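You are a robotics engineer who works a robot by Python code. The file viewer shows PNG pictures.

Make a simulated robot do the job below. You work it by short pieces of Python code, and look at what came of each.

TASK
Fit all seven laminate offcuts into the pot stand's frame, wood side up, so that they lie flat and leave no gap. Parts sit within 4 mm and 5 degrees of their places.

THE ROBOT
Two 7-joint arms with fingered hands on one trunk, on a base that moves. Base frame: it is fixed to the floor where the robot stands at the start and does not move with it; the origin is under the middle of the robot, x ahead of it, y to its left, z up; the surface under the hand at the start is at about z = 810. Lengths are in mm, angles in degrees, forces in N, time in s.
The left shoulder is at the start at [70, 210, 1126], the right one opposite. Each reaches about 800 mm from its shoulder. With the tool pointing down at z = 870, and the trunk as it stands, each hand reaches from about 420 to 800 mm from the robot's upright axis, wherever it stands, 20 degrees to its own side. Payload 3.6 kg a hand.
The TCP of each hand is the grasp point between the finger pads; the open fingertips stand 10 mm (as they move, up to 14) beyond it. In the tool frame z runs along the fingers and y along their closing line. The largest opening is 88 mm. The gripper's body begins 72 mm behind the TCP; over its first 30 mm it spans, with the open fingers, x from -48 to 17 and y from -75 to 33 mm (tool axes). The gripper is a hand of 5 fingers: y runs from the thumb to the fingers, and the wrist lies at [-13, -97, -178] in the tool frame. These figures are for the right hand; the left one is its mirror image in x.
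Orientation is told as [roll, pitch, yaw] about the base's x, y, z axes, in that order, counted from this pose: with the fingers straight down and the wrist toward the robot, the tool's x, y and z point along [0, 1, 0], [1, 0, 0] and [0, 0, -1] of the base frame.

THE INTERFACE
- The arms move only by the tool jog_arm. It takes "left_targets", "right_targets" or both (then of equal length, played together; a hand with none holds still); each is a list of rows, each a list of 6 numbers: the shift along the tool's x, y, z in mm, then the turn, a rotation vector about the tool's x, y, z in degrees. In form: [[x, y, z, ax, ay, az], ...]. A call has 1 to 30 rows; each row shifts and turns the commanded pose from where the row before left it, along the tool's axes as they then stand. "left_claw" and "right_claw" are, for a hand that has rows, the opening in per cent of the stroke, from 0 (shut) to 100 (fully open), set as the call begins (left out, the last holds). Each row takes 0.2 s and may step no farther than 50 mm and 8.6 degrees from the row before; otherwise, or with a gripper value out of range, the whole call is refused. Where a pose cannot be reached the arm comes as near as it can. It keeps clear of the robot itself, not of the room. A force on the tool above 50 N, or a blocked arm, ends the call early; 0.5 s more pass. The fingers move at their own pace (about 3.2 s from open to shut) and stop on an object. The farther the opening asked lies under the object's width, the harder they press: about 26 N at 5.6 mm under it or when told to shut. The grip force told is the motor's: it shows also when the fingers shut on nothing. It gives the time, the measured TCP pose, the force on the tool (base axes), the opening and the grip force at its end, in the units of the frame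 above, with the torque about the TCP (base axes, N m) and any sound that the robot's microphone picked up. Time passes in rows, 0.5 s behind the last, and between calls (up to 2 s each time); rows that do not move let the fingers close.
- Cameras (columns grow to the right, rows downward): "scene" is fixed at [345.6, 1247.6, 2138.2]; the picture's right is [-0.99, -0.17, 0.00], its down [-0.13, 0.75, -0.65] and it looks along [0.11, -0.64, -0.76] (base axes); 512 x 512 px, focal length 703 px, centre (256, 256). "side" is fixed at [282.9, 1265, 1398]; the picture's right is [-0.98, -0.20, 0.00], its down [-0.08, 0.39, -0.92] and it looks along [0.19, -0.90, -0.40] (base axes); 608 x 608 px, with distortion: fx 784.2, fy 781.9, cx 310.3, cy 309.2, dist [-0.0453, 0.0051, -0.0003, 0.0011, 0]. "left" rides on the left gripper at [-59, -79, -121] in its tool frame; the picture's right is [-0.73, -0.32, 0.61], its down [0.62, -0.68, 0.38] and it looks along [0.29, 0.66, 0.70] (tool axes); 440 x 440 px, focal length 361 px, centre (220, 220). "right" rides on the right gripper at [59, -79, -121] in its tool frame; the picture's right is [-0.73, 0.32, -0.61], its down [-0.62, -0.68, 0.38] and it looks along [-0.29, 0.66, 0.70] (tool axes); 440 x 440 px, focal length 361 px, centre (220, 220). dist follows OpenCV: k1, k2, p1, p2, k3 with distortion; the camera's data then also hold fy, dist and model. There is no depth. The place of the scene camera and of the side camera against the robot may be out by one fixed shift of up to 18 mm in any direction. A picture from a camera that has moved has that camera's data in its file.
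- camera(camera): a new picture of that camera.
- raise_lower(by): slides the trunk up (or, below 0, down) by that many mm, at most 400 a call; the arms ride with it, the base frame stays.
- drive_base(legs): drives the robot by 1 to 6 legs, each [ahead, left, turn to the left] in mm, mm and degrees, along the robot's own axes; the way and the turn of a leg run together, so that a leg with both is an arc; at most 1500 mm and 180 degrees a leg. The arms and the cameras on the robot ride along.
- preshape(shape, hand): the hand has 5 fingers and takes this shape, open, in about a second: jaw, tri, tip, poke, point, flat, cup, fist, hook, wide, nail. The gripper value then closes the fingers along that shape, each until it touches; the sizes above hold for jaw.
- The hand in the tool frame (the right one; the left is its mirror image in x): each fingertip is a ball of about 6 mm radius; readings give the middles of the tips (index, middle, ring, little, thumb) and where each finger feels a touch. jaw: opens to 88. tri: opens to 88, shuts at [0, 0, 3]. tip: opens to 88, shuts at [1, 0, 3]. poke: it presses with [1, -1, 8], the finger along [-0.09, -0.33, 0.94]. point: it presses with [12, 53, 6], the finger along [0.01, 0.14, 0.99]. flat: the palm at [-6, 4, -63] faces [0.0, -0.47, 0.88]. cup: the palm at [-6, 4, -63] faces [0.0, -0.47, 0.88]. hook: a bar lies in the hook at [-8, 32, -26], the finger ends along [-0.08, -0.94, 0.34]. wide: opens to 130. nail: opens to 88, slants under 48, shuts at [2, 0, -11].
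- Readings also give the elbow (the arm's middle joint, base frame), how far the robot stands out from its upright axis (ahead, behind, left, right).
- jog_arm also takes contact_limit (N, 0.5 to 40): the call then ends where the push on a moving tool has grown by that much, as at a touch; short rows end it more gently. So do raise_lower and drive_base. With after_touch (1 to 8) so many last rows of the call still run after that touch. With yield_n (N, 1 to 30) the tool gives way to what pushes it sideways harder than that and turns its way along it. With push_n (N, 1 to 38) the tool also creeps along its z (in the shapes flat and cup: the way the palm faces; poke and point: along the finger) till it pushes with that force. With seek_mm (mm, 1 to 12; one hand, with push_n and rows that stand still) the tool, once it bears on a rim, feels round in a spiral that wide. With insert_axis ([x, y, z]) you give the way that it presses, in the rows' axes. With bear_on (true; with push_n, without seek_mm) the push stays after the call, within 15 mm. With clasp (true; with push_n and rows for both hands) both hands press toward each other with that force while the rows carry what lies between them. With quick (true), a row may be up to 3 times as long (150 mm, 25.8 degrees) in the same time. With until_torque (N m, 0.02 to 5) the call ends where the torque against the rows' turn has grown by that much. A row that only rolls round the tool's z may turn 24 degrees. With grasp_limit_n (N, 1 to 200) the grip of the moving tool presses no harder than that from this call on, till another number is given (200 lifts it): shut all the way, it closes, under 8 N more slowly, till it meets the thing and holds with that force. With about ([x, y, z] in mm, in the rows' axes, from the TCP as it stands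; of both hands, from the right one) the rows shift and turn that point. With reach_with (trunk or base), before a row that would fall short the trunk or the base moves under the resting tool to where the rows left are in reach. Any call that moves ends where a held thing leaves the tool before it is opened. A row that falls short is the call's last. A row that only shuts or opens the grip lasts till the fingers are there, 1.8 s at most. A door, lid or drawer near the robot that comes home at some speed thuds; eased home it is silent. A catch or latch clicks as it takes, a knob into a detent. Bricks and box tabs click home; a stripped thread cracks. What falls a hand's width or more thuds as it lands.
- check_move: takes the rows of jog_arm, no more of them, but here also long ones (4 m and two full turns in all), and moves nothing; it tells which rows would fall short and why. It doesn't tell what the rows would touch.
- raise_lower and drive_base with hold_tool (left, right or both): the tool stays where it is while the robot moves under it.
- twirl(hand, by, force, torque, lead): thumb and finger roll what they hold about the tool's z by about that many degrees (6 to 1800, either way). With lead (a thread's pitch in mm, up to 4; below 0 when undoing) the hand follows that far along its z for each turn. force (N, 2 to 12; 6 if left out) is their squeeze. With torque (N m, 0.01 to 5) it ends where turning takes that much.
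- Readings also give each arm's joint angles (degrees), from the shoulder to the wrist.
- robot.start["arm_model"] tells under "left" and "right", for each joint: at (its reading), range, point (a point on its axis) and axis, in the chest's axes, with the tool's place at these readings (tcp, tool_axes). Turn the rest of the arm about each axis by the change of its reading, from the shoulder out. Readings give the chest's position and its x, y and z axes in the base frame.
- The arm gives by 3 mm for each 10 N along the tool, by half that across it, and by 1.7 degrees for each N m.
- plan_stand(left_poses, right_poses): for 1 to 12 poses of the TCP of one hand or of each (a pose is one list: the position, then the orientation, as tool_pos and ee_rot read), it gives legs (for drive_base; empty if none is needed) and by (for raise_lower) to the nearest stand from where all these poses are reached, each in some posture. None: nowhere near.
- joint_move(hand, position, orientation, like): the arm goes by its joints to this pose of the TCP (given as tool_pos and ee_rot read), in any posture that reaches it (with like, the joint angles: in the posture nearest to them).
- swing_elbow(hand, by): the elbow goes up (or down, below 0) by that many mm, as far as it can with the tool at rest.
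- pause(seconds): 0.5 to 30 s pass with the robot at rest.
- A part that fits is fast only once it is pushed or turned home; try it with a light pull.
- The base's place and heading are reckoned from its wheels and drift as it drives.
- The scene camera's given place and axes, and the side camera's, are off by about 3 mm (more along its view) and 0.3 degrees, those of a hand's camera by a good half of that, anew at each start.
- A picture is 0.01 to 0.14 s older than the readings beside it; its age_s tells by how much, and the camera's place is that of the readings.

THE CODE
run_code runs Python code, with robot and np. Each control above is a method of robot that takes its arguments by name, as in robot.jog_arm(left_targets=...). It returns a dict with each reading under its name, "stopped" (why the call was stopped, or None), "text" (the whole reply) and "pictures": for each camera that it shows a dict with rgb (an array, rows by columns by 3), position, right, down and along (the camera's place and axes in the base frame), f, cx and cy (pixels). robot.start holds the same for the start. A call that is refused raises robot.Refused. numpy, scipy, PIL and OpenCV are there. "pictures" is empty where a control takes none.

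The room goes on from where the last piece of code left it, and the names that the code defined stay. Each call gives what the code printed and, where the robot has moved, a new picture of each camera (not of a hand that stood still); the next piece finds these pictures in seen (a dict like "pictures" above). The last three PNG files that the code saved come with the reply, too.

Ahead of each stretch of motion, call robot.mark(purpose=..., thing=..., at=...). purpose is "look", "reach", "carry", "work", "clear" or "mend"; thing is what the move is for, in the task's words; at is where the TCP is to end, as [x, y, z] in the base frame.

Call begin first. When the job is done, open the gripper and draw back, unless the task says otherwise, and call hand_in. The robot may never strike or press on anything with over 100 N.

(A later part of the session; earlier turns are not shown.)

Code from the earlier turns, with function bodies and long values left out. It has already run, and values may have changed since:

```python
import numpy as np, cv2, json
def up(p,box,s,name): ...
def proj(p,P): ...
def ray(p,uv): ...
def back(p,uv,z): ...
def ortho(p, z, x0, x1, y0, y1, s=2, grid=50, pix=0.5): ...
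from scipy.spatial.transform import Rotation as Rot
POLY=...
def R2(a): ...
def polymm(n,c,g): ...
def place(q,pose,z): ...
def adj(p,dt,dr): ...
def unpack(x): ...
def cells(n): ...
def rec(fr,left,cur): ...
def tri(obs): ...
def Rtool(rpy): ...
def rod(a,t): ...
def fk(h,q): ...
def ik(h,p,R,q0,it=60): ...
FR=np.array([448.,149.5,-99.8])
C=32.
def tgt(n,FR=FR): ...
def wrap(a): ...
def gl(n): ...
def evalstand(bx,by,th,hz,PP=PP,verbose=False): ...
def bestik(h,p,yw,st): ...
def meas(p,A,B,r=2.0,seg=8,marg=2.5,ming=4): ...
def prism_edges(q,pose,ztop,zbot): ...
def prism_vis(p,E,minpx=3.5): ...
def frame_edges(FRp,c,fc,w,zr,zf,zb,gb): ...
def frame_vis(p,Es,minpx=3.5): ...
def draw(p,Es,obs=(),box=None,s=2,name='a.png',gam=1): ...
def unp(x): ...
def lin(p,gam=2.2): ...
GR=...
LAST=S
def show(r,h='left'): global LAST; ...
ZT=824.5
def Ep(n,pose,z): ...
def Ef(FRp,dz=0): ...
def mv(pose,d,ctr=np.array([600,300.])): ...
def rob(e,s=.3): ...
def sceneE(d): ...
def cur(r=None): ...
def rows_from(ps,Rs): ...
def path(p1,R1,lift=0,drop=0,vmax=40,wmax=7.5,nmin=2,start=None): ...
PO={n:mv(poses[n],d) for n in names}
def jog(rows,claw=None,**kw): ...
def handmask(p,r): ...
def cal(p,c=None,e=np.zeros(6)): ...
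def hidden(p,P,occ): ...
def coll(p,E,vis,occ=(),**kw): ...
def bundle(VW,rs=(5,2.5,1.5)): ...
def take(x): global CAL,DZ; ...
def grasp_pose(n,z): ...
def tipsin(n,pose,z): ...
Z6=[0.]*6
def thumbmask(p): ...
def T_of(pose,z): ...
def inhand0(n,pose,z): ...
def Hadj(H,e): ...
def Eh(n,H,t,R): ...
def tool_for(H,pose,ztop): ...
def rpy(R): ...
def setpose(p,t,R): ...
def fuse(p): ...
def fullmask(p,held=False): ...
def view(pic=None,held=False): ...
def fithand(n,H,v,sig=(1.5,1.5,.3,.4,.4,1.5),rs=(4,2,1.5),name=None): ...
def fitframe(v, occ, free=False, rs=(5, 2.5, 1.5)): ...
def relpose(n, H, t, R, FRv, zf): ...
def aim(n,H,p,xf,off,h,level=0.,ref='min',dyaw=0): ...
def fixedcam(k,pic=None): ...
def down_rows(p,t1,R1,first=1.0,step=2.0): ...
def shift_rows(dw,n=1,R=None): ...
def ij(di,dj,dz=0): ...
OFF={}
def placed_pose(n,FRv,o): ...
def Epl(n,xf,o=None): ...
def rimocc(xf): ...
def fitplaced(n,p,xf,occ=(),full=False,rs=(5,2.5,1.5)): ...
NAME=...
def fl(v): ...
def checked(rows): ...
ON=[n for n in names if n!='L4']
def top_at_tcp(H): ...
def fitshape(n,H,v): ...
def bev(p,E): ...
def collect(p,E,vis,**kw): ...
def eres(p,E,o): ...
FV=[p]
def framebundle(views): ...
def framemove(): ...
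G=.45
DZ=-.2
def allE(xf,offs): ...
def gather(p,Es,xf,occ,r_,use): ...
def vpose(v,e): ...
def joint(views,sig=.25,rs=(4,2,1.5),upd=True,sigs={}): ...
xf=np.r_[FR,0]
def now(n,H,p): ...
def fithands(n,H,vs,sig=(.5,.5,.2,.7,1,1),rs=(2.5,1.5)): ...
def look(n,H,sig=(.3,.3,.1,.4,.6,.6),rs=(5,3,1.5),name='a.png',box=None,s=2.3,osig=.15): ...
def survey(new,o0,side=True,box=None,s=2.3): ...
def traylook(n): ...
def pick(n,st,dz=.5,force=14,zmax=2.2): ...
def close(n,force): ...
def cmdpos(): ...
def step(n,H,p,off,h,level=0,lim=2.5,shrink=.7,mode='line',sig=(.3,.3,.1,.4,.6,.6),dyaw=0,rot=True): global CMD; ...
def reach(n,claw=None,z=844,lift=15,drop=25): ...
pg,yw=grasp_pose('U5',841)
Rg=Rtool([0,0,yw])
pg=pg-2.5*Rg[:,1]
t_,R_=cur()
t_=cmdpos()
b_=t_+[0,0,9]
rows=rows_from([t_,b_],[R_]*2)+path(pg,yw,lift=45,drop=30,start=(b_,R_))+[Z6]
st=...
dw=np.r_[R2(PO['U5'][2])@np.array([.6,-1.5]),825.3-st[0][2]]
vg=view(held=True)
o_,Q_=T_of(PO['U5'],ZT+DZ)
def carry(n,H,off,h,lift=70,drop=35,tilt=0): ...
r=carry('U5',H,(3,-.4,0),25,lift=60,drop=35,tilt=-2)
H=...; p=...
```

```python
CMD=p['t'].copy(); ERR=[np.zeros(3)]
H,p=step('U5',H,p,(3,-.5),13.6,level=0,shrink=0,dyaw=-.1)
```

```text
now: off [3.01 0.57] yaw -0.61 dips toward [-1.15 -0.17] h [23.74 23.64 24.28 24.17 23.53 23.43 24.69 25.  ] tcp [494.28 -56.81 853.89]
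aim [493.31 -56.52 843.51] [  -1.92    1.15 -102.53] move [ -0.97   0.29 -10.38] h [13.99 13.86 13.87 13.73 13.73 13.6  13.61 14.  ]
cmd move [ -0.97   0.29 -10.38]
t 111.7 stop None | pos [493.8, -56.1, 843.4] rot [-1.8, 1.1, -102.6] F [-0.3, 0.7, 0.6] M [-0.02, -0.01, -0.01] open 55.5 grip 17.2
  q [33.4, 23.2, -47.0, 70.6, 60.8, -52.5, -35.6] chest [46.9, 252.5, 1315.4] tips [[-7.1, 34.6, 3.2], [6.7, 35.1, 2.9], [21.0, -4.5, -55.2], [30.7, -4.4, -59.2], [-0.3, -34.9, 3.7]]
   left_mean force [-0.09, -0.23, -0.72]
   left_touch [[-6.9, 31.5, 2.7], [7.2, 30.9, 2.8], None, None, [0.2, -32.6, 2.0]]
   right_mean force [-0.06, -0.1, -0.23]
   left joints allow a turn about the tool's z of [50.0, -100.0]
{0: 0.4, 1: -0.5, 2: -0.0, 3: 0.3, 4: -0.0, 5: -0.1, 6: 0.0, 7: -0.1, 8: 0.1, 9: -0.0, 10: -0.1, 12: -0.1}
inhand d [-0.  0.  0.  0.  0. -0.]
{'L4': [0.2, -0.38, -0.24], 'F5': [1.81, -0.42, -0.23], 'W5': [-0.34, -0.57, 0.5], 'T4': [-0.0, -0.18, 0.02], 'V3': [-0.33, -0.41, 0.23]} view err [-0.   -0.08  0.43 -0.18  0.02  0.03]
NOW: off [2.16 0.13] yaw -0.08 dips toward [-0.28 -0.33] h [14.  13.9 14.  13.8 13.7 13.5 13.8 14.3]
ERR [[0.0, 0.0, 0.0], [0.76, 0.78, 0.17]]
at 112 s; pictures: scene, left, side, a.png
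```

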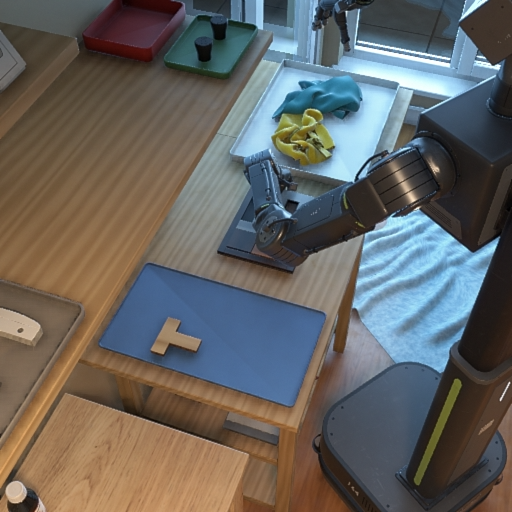

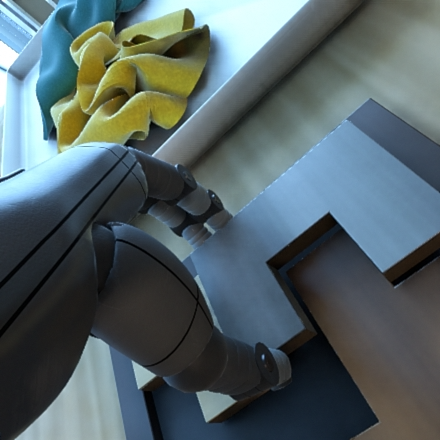

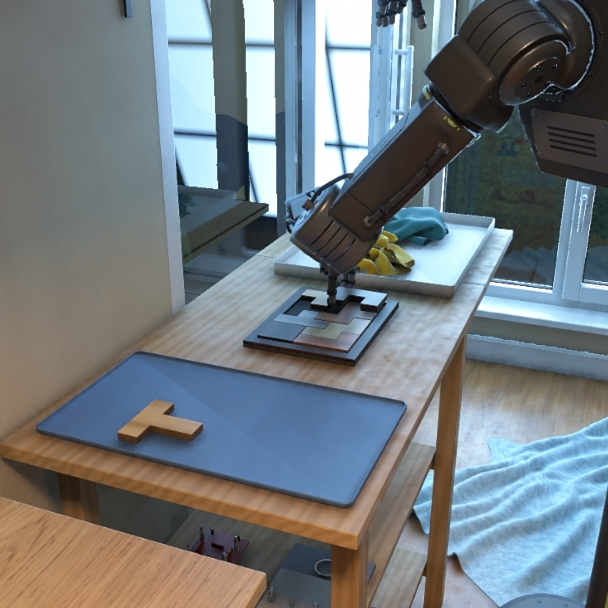

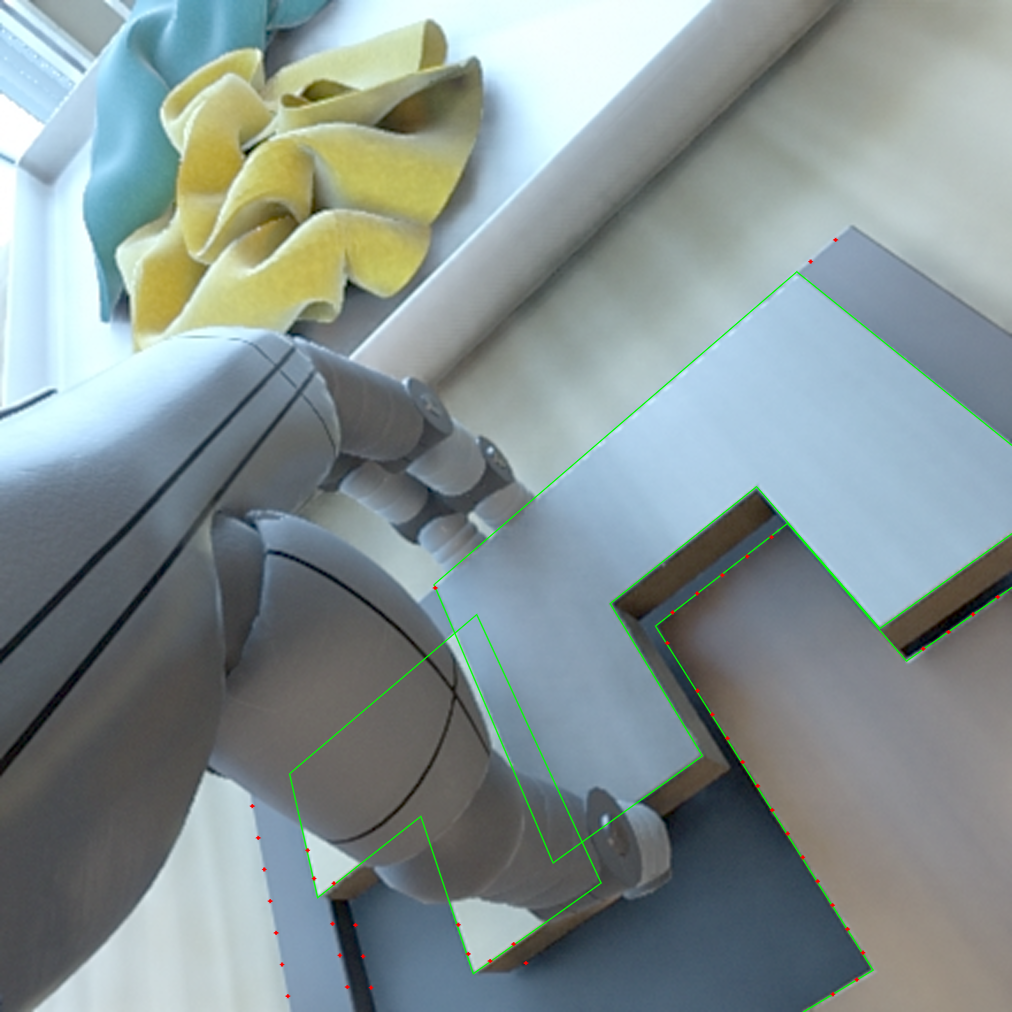

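```python
ERR.append(ERR[-1])
H,p=step('U5',H,p,(2.5,-.5),9.0,mode='down',rot=False,shrink=0,lim=2.2)
```

```text
now: off [2.16 0.13] yaw -0.08 dips toward [-0.28 -0.33] h [14.03 13.86 14.01 13.82 13.67 13.49 13.79 14.34] tcp [494.08 -55.74 843.68]
aim [493.4  -55.97 839.06] [  -1.81    1.15 -102.43] move [-0.67 -0.23 -4.62] h [9.56 9.38 9.39 9.19 9.18 9.   9.02 9.58]
cmd move [-0.42  0.03 -4.56]
t 113.2 stop None | pos [494.3, -56.5, 838.4] rot [-1.8, 1.1, -102.6] F [-0.6, -0.2, -1.9] M [-0.03, -0.02, -0.03] open 55.7 grip 16.9
  q [33.3, 22.9, -47.1, 69.9, 60.9, -52.1, -36.1] chest [47.0, 252.5, 1315.4] tips [[-7.1, 34.6, 3.2], [6.6, 33.6, 2.9], [21.1, -2.8, -55.4], [30.7, -4.4, -59.2], [-1.0, -35.0, 3.5]]
   left_mean force [-0.01, 0.21, -0.79]
   left_touch [[-7.6, 32.0, 3.5], [6.6, 31.0, 2.9], None, None, [-1.8, -31.6, 2.3]]
   right_mean force [-0.02, 0.07, -0.04]
   left joints allow a turn about the tool's z of [50.0, -100.0]
{0: 0.2, 1: -0.3, 2: -0.0, 4: -0.1, 5: -0.1, 6: -0.1, 7: -0.1, 8: 0.0, 9: 0.4, 12: -0.0}
inhand d [-0.52 -0.03 -0.03 -0.12 -0.05 -0.8 ]
{'L4': [0.2, -0.38, -0.24], 'F5': [1.91, -0.39, -0.23], 'W5': [-0.34, -0.57, 0.5], 'T4': [-0.0, -0.18, 0.02], 'V3': [-0.27, -0.39, 0.24]} view err [-0.58  0.16  0.82 -0.32  0.09  0.06]
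NOW: off [ 3.21 -1.38] yaw 0.7 dips toward [-0.44 -0.22] h [10.1  9.9 10.2 10.1  9.8  9.7 10.2 10.6]
ERR [[0.0, 0.0, 0.0], [0.76, 0.78, 0.17], [0.76, 0.78, 0.17], [0.21, 0.29, 0.83]]
at 113 s; pictures: scene, left, side, a.png
```

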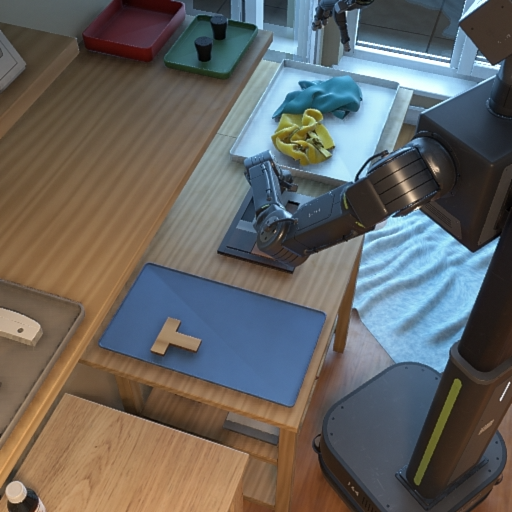

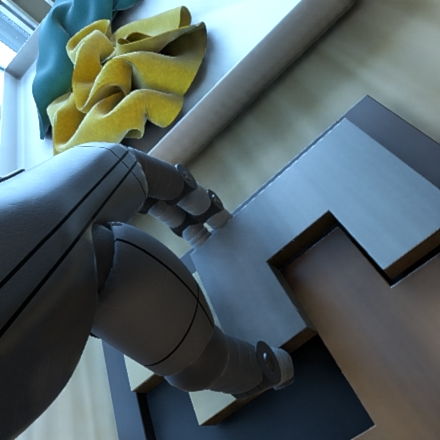

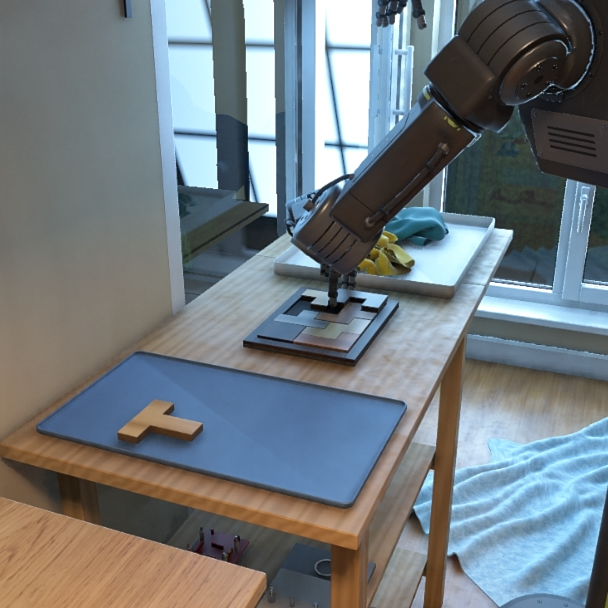

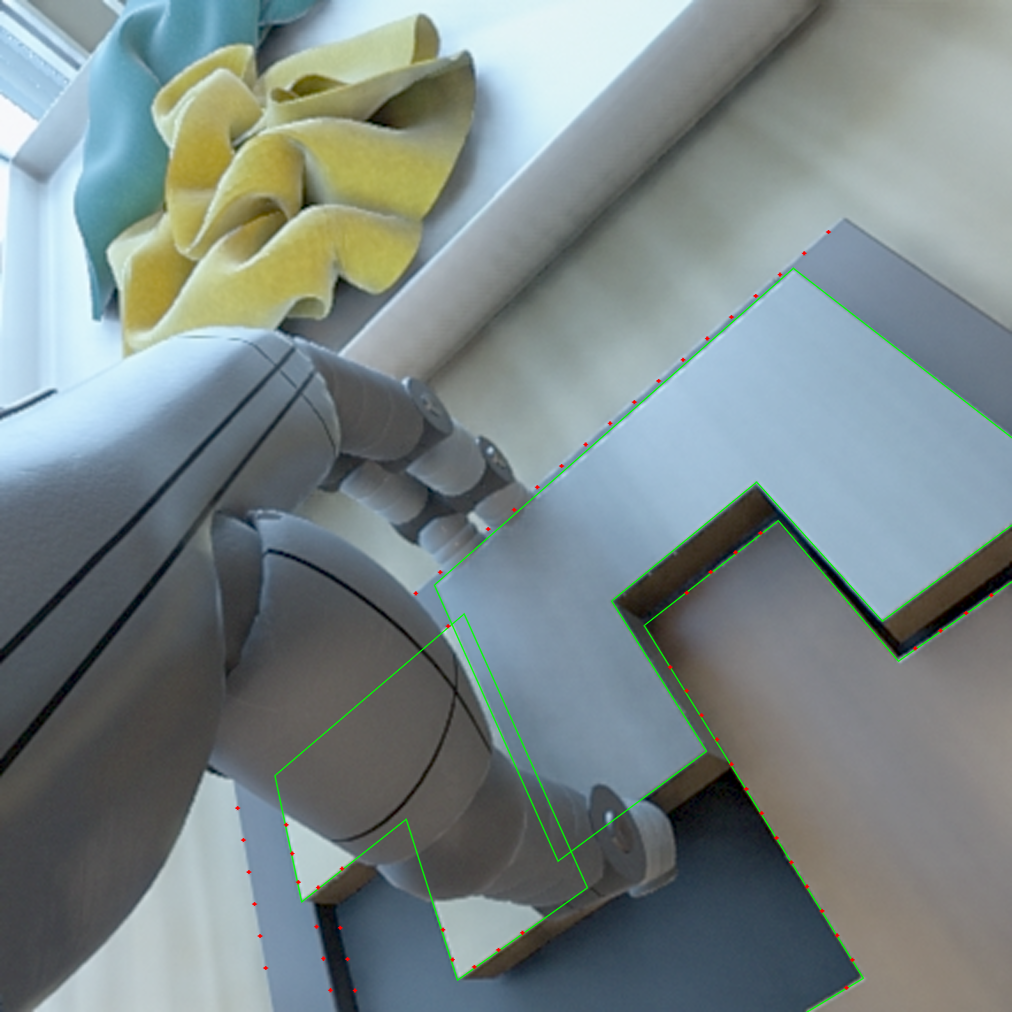

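```python
H,p=step('U5',H,p,(-1.3,-.3),8.4,shrink=0,lim=3)
joint(FV[-1:],sig=.15,sigs=dict(F5=2,V3=1),rs=(7,4,2,1.5)); p=vpose(FV[-1],FV[-1]['e']); now('U5',H,p)
draw(p,[Eh('U5',H,p['t'],p['R'])[:8]]+[Epl(m,xf)[:len(POLY[m])] for m in OFF],[],None,2.3,'a.png',.55)
```

```text
now: off [ 3.21 -1.38] yaw 0.7 dips toward [-0.44 -0.22] h [10.06  9.95 10.19 10.07  9.82  9.71 10.19 10.55] tcp [493.11 -56.19 839.78]
aim [494.78 -52.42 838.27] [  -1.88    1.24 -103.23] move [ 1.67  3.78 -1.51] h [8.8  8.67 8.68 8.54 8.53 8.4  8.41 8.81]
cmd move [ 1.45  3.61 -0.97]
t 114.2 stop None | pos [495.0, -52.7, 840.1] rot [-1.6, 1.9, -103.0] F [0.7, -0.2, 0.1] M [-0.01, -0.02, 0.01] open 55.1 grip 17.3
  q [33.4, 23.3, -47.3, 70.1, 60.7, -52.6, -36.2] chest [46.8, 252.4, 1315.4] tips [[-7.1, 34.6, 3.2], [6.7, 35.5, 3.1], [21.1, -2.8, -55.4], [30.7, -4.4, -59.2], [0.2, -35.4, 1.8]]
   left_mean force [-0.29, 0.18, -0.59]
   left_touch [[-6.7, 31.8, 3.1], [7.1, 31.4, 3.2], None, None, [-0.2, -32.7, 2.2]]
   right_mean force [-0.05, 0.06, -0.06]
   left joints allow a turn about the tool's z of [50.0, -100.0]
{0: 0.1, 1: -0.2, 2: -0.1, 3: 0.2, 4: -0.3, 5: -0.2, 6: 0.1, 7: -0.2, 8: -0.1, 9: 0.2, 10: 1.1, 12: 0.4}
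inhand d [ 0.54  0.04 -0.02  0.06  0.04  0.77]
{'L4': [0.2, -0.38, -0.24], 'F5': [1.69, -0.4, -0.31], 'W5': [-0.34, -0.57, 0.5], 'T4': [-0.0, -0.18, 0.02], 'V3': [-0.3, -0.35, 0.21]} view err [-0.66 -0.16 -0.1  -0.1  -0.09  0.13]
NOW: off [-1.22 -0.05] yaw -0.42 dips toward [ 0.51 -0.67] h [10.7 10.4 10.1  9.7 10.   9.6  9.1 10.2]
ERR [[0.0, 0.0, 0.0], [0.76, 0.78, 0.17], [0.76, 0.78, 0.17], [0.21, 0.29, 0.83], [-0.03, 0.18, 1.83]]
{'L4': [0.2, -0.38, -0.24], 'F5': [-0.36, 0.06, -0.4], 'W5': [-0.34, -0.57, 0.5], 'T4': [-0.0, -0.18, 0.02], 'V3': [-0.01, 0.19, 0.23]} view err [-0.26 -0.63 -0.5  -0.08 -0.07  0.08]
NOW: off [-0.86  0.43] yaw -0.47 dips toward [ 0.52 -0.65] h [10.3 10.   9.7  9.3  9.6  9.3  8.7  9.8]
at 114 s; pictures: scene, left, side, a.png
```

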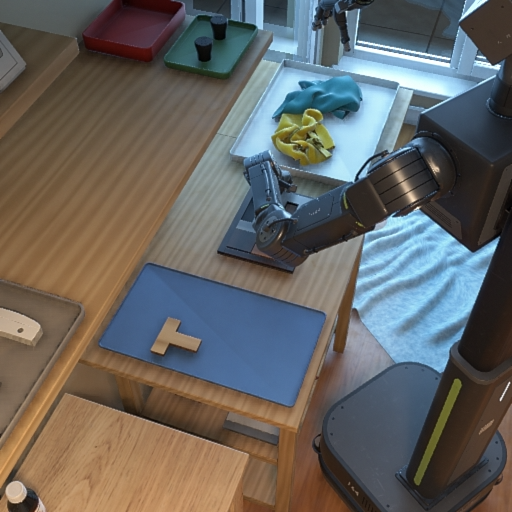

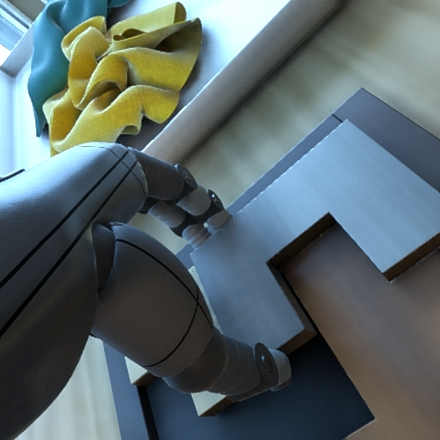

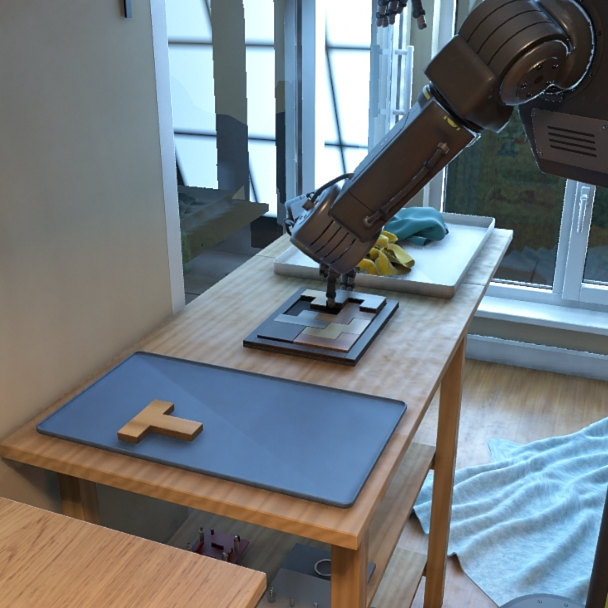

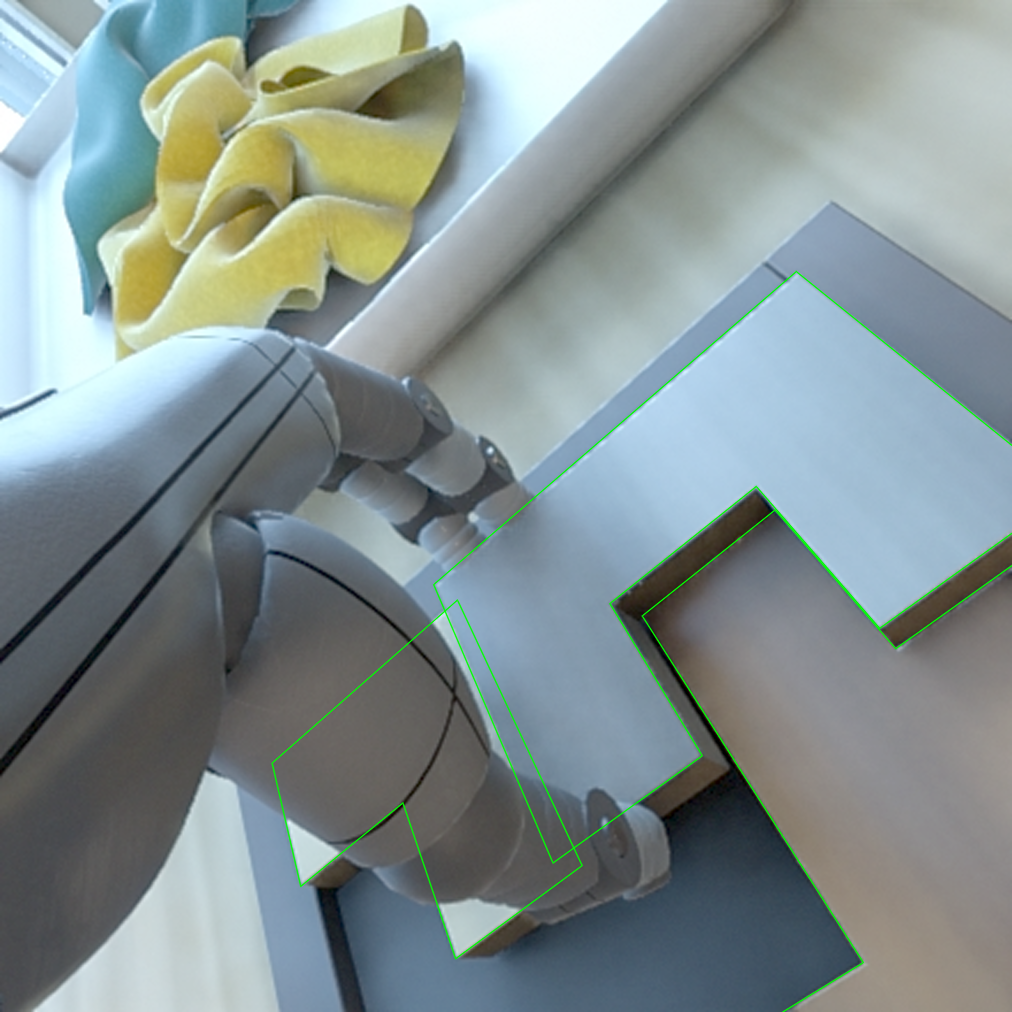

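```python
r=jog(shift_rows(ij(.8,-.4,-1.0))+shift_rows([0,0,-2.4],2)+shift_rows(ij(1.2,0,0))+[Z6]*2,contact_limit=3)
H,p=look('U5',H,osig=.5)
```

```text
t 115.6 stop None | pos [495.1, -56.1, 834.8] rot [-1.5, 1.5, -103.1] F [-0.6, 1.0, 2.0] M [-0.08, 0.01, 0.0] open 55.1 grip 16.7
  q [33.6, 22.4, -47.4, 68.6, 60.9, -52.0, -37.0] chest [46.6, 252.9, 1315.4] tips [[-7.1, 34.6, 3.2], [7.5, 34.2, 3.3], [21.1, -2.8, -55.4], [30.7, -4.4, -59.2], [0.2, -36.0, 2.6]]
   left_mean force [-0.24, 0.91, 2.25]
   left_touch [[-7.4, 30.6, 2.8], [7.9, 30.9, 4.4], None, None, [0.5, -31.6, 2.3]]
   right_mean force [0.18, 0.36, 0.54]
   left joints allow a turn about the tool's z of [50.0, -100.0]
{0: 0.1, 1: -0.3, 2: -0.1, 3: -0.4, 4: -0.0, 6: 0.0, 7: -0.3, 8: -0.2, 9: -0.9, 10: 0.2, 12: -1.7}
inhand d [-0.   -0.33  0.05 -0.27  0.74  0.27]
{'L4': [0.2, -0.38, -0.24], 'F5': [-0.1, 0.46, -0.46], 'W5': [-0.34, -0.57, 0.5], 'T4': [-0.0, -0.18, 0.02], 'V3': [0.17, 0.41, 0.1]} view err [-0.52 -0.65  0.52 -0.15 -0.03  0.17]
NOW: off [2.05 0.87] yaw -0.74 dips toward [-0.13 -1.42] h [5.9 5.2 5.2 4.4 4.3 3.6 3.7 6.1]
at 116 s; pictures: scene, left, side, a.png
```

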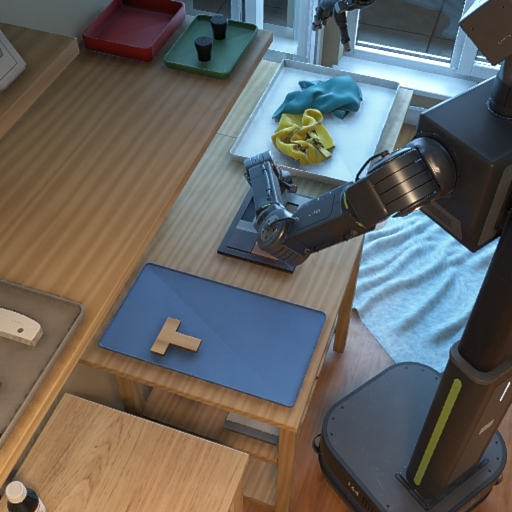

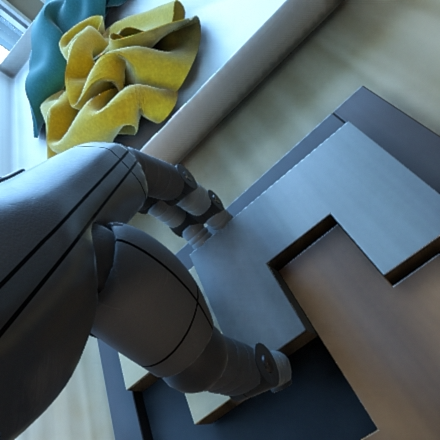

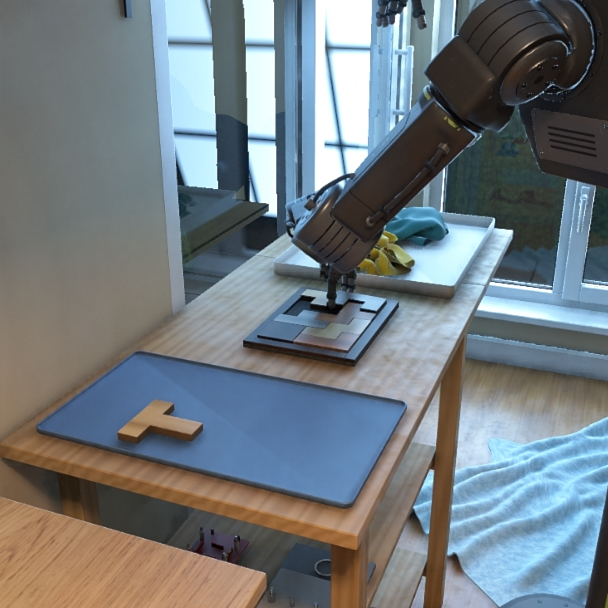

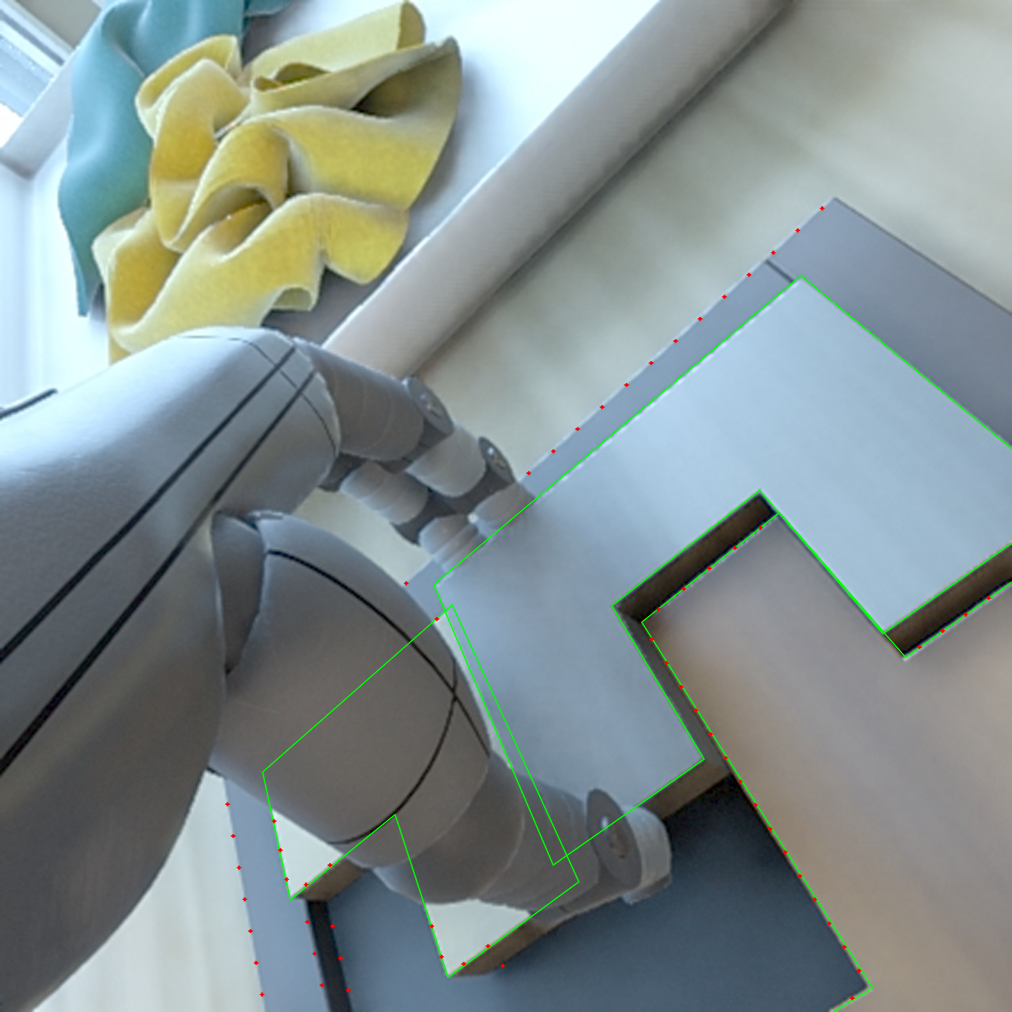

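```python
t_,_=cur(); robot.mark(purpose='clear',thing=NAME['U5'],at=fl(t_+[0,0,20]))
r=jog(shift_rows([0,0,.8]),claw=80)
for m in ('F5','V3'): pass
p=survey('U5',(1.2,.5,-.5))
framemove()
```

```text
t 117.2 stop None | pos [495.0, -55.9, 835.1] rot [-1.5, 1.4, -103.1] F [-0.2, 0.5, 3.2] M [-0.09, -0.02, -0.03] open 70.4 grip 0.1
  q [33.5, 22.5, -47.3, 68.8, 61.1, -51.9, -37.2] chest [46.6, 252.9, 1315.4] tips [[-6.8, 41.0, 3.7], [8.3, 43.9, 3.2], [20.7, -5.7, -47.1], [29.3, -7.4, -53.8], [-0.1, -42.1, 2.5]]
   left_touch [None, [11.3, 46.2, 9.6], None, None, None]
   left joints allow a turn about the tool's z of [50.0, -100.0]
{'L4': [0.2, -0.38, -0.24], 'F5': [-0.11, 0.26, -0.23], 'W5': [-0.34, -0.57, 0.5], 'T4': [-0.0, -0.18, 0.02], 'V3': [0.02, 0.14, 0.11], 'U5': [0.9, 0.53, -0.16]} view err [-0.41 -0.88  0.59  0.03 -0.05  0.24]
U5 placed [ 0.81  0.52 -0.03  0.01  0.6   0.43] sd [0.07 0.03 0.08 0.12 0.11 0.13] n 87 med 0.11
scene [ 0.01  0.1   0.01 -0.  ]
side [ 0.01  1.41 -0.01 -0.05]
at 117 s; pictures: scene, left, side, a.png, b.png
```

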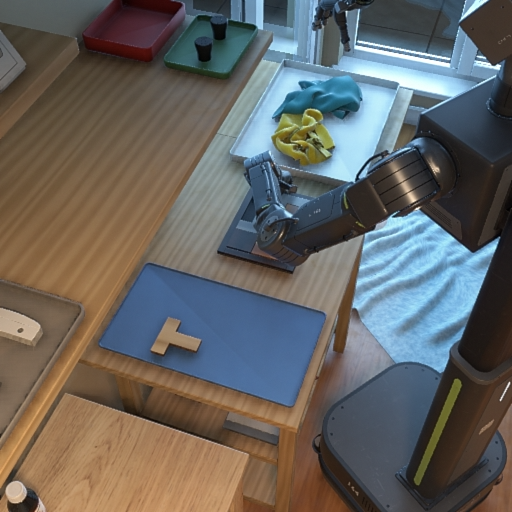

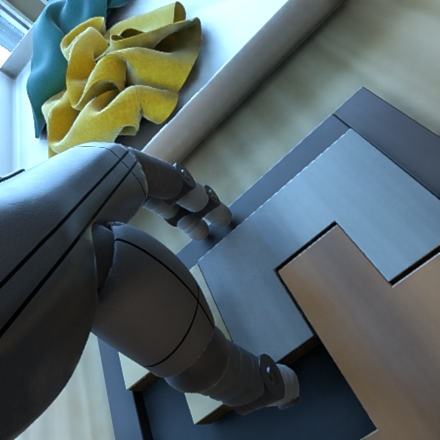

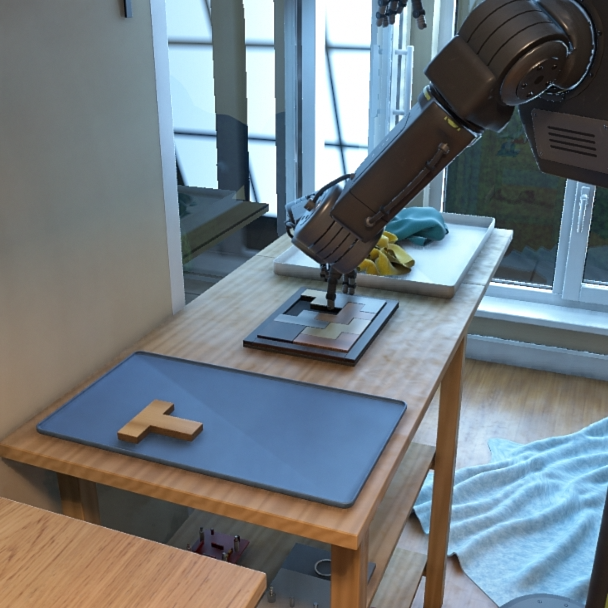

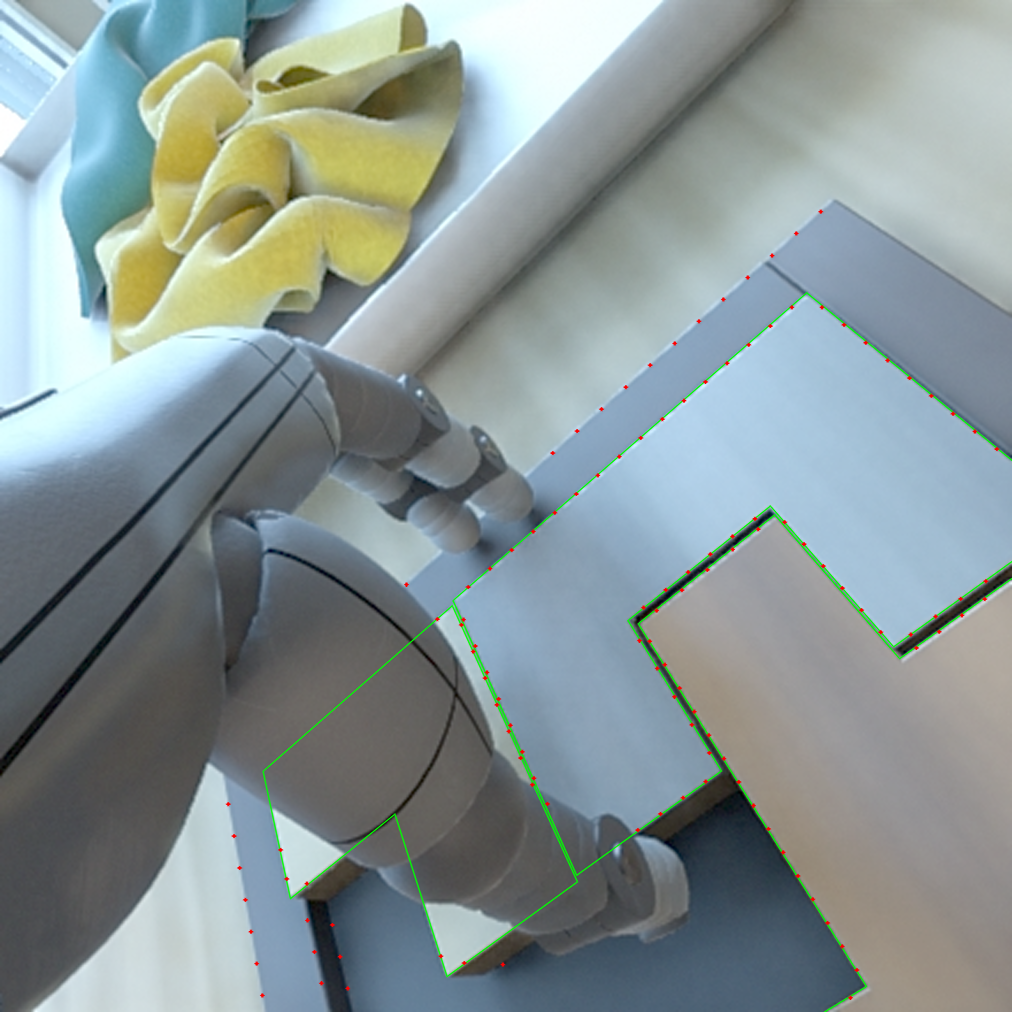

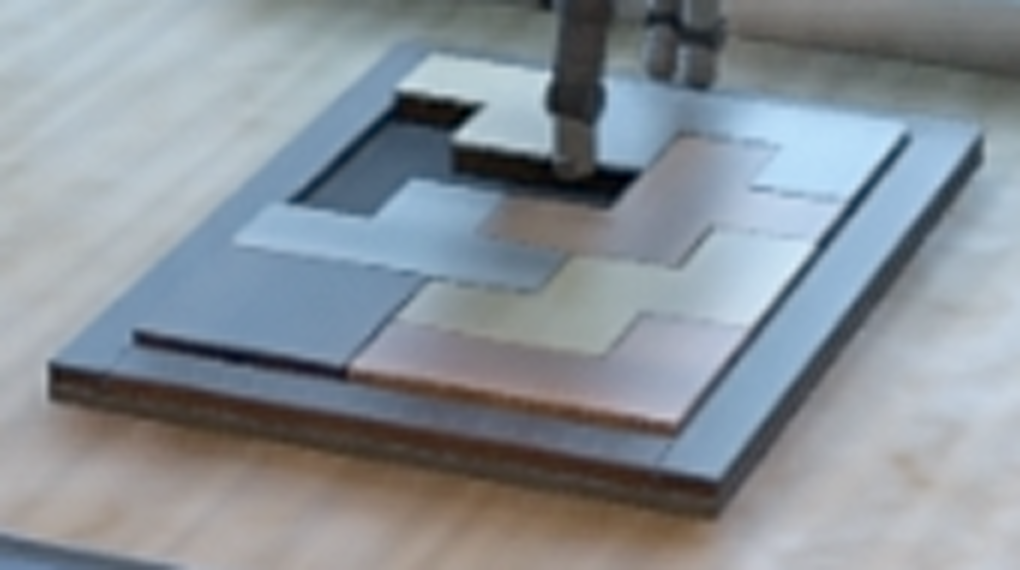

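```python
def fr(P): return np.r_[(np.asarray(P)[:2]-FR[:2])@R2(FR[2]),P[2]]
th_=np.array(LAST['left_fingertips'][4]); t0,R0=p['t'],p['R']; print(fr(t0+R0@th_))
R1=R0@Rot.from_rotvec([np.radians(-4),0,0]).as_matrix()
W_=lambda i,j,z: place(np.array([i,j]),FR,z)-R1@th_
a=fr(t0+R0@th_)
ps=[t0,t0+[0,0,.5],W_(a[0],101,830.3),W_(151.5,118,830.0),W_(153.8,119,830.0),W_(155.6,119,830.0)]
print([fr(q+R1@np.array([8,43.5,3])).round(1) for q in ps[1:]], fr(t0+R0@np.array([8,43.5,3])))
robot.mark(purpose='work',thing=NAME['V3'],at=fl(ps[-1]))
rows=rows_from(ps,[R0]+[R1]*5)
r=jog(rows[:3]); r=jog(rows[3:]+[Z6]*2,contact_limit=2.5)
p=survey('V3',OFF['V3']+[.8,0,0]); print(fr(p['t']+p['R']@th_))
```

```text
[152.17  84.17 834.4 ]
[array([238.2,  88.2, 835.1]), array([238. , 105.1, 833.4]), array([237.3, 122.1, 833.1]), array([239.6, 123.1, 833.1]), array([241.4, 123.1, 833.1])] [238.02  88.12 831.52]
t 118.4 stop None | pos [528.0, -59.9, 833.8] rot [-1.9, -2.6, -103.2] F [-1.1, 0.3, 1.1] M [-0.09, 0.04, -0.01] open 69.0 grip 0.0
  q [35.6, 21.2, -43.9, 59.2, 70.2, -50.0, -50.2] chest [46.5, 252.7, 1315.4] tips [[-6.8, 41.0, 3.7], [6.1, 42.1, 2.9], [20.7, -5.9, -45.6], [30.6, -6.8, -51.4], [-0.1, -42.1, 2.5]]
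   left_touch [None, [10.9, 42.5, 10.7], None, None, None]
   left joints allow a turn about the tool's z of [30.0, -120.0]
t 119.8 stop None | pos [529.1, -65.0, 833.2] rot [-1.8, -2.4, -103.1] F [0.6, 2.4, 1.8] M [-0.05, -0.05, -0.01] open 67.9 grip 0.1
  q [36.4, 20.2, -43.9, 57.6, 70.1, -49.8, -50.6] chest [46.7, 252.9, 1315.4] tips [[-6.8, 41.0, 3.7], [7.9, 40.5, 3.0], [20.7, -5.9, -45.6], [30.6, -6.8, -51.4], [-0.1, -42.1, 2.5]]
   left_mean force [-0.42, 1.32, 2.22]
   left_touch [None, [10.9, 41.1, 10.2], None, None, [0.2, -35.8, 2.2]]
   right_mean force [0.3, 0.07, 0.12]
   left joints allow a turn about the tool's z of [30.0, -120.0]
{'L4': [0.2, -0.38, -0.24], 'F5': [0.11, 0.19, -0.21], 'W5': [-0.34, -0.57, 0.5], 'T4': [-0.0, -0.18, 0.02], 'V3': [1.96, 0.0, -0.13], 'U5': [1.12, 0.57, -0.27]} view err [-0.45 -1.12 -0.02  0.1   0.    0.  ]
V3 placed [ 1.68 -0.12 -0.04  0.46 -0.05  0.03] sd [0.21 0.11 0.12 0.32 0.23 0.34] n 40 med 0.06
[155.86 119.91 828.43]
at 120 s; pictures: scene, left, side, a.png, b.png
```

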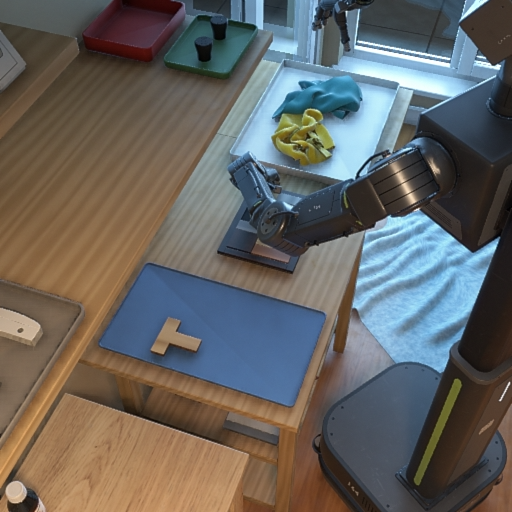

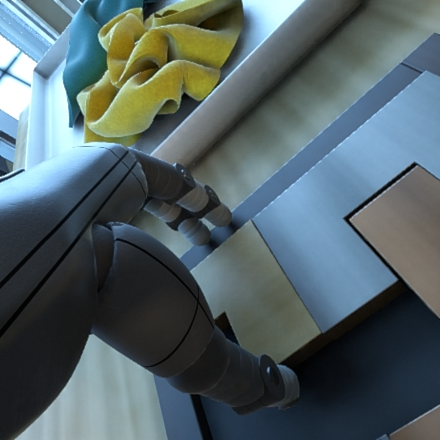

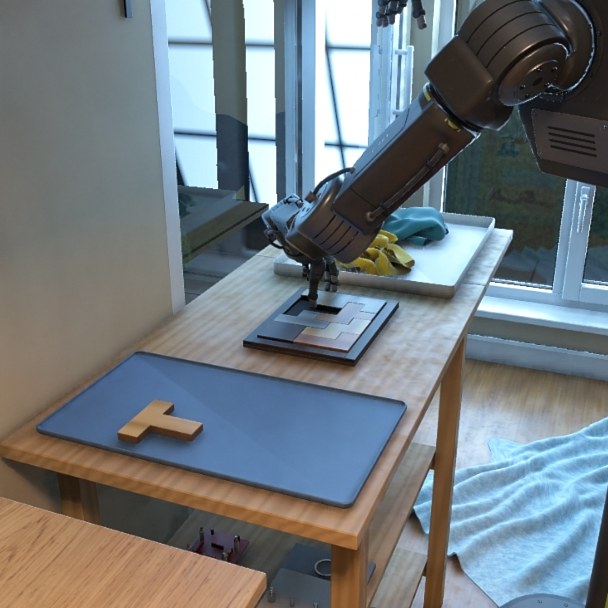

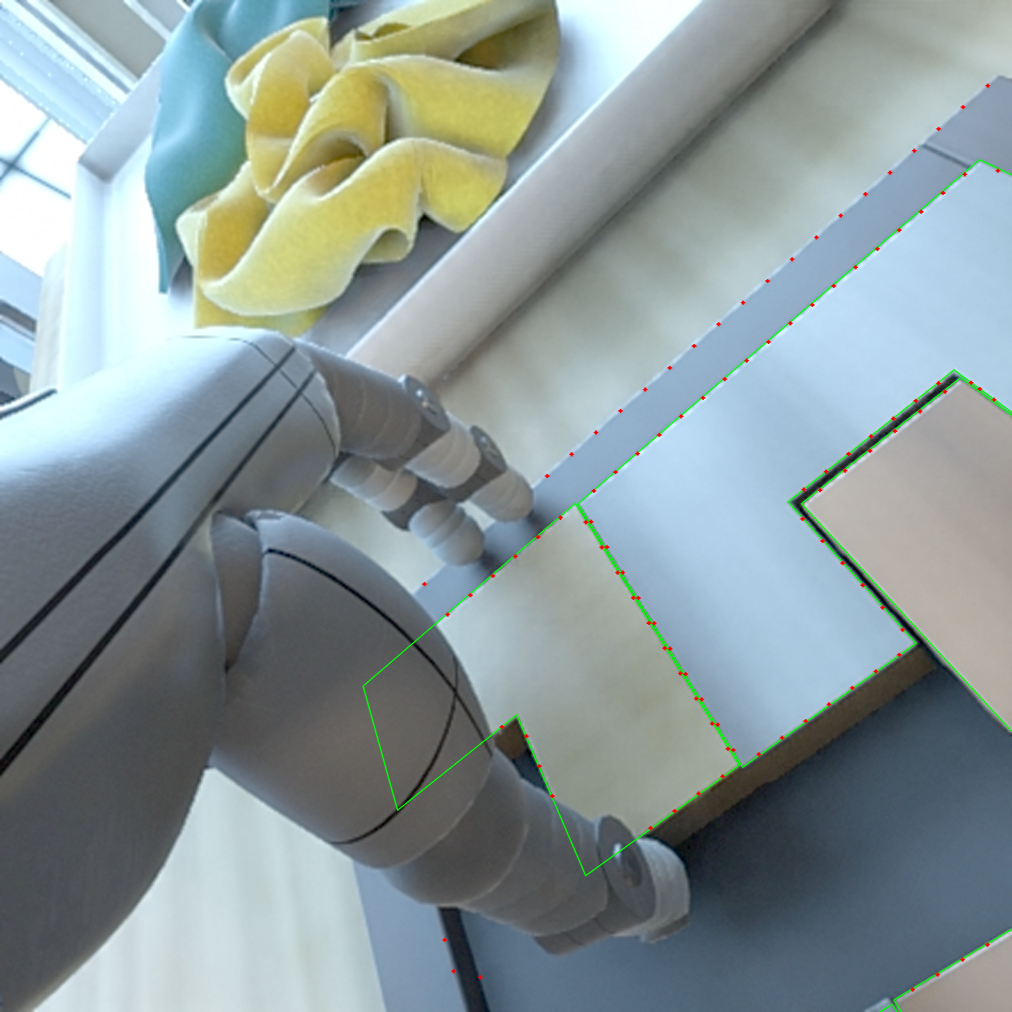

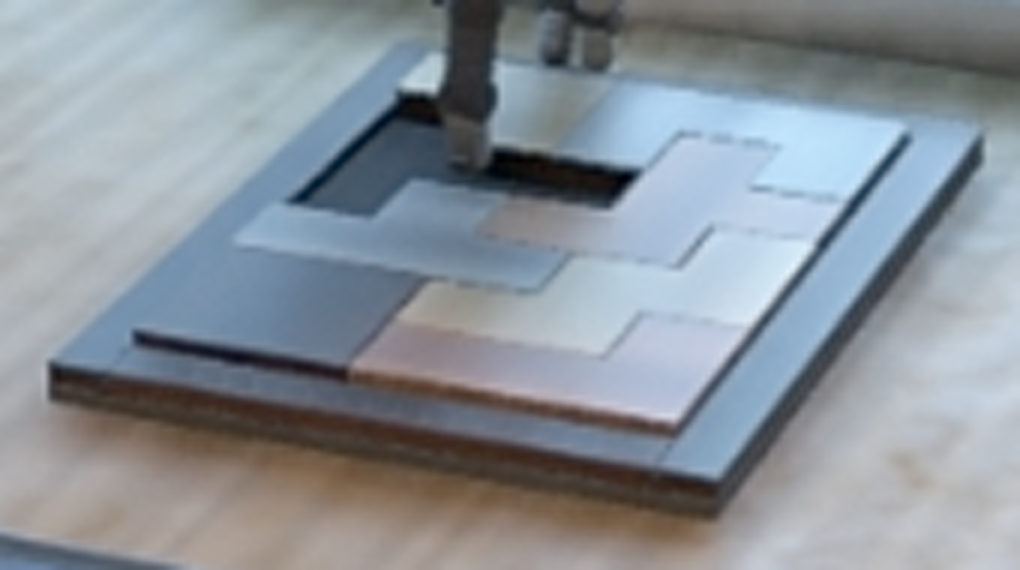

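```python
pg,yw=grasp_pose('T5',845); print(pg,yw)
t_,R_=cur(); a_=t_+ij(-2.5,0,3); b_=a_+[0,0,14]
robot.mark(purpose='reach',thing=NAME['T5'],at=fl([pg[0],pg[1],826]))
rows0=rows_from([t_,a_,b_],[R_]*3); rows=path(pg,yw,lift=35,drop=30,start=(b_,R_))+[Z6]
if checked(rows0+rows):
    jog(rows0); jog(path(pg,yw,lift=35,drop=30)+[Z6],claw=51); st=traylook('T5'); print(st[0],rpy(st[1]))
```

```text
[654.39 408.92 845.  ] -100.16040722345207
t 120.8 stop None | pos [527.9, -61.1, 850.9] rot [-1.8, -2.4, -103.1] F [0.9, -0.2, 0.1] M [0.03, 0.02, -0.01] open 71.0 grip 0.1
  q [35.9, 22.7, -44.0, 63.3, 68.6, -51.7, -46.2] chest [46.8, 252.9, 1315.4] tips [[-6.8, 41.0, 3.7], [8.2, 41.4, 2.7], [20.7, -5.9, -45.6], [30.6, -6.8, -51.4], [-0.2, -41.3, 3.0]]
   left joints allow a turn about the tool's z of [40.0, -110.0]
t 124.2 stop None | pos [654.7, 408.5, 843.6] rot [0.2, -0.3, -100.0] F [-0.6, -0.1, -0.5] M [-0.01, -0.03, 0.01] open 44.1 grip 0.0
  q [-10.8, 63.6, -8.3, 59.1, 118.3, -62.7, -104.3] chest [47.8, 255.0, 1316.1] tips [[-8.0, 27.3, 3.0], [7.2, 29.5, 2.2], [20.7, -5.9, -45.6], [30.2, -7.4, -52.2], [-0.4, -28.1, 3.0]]
   left joints allow a turn about the tool's z of [30.0, -70.0]
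T5 seen [ 615.78  464.36 -100.08  824.53] d [-1.41  0.01  0.08  0.23]
tips [[75.5, 40.2, 16.4], [77.7, 55.4, 17.3], [20.1, 47.7, 16.2]]
[655.34 409.41 843.25] [  0.18  -0.3  -99.95]
at 124 s; pictures: scene, left, side, a.png
```

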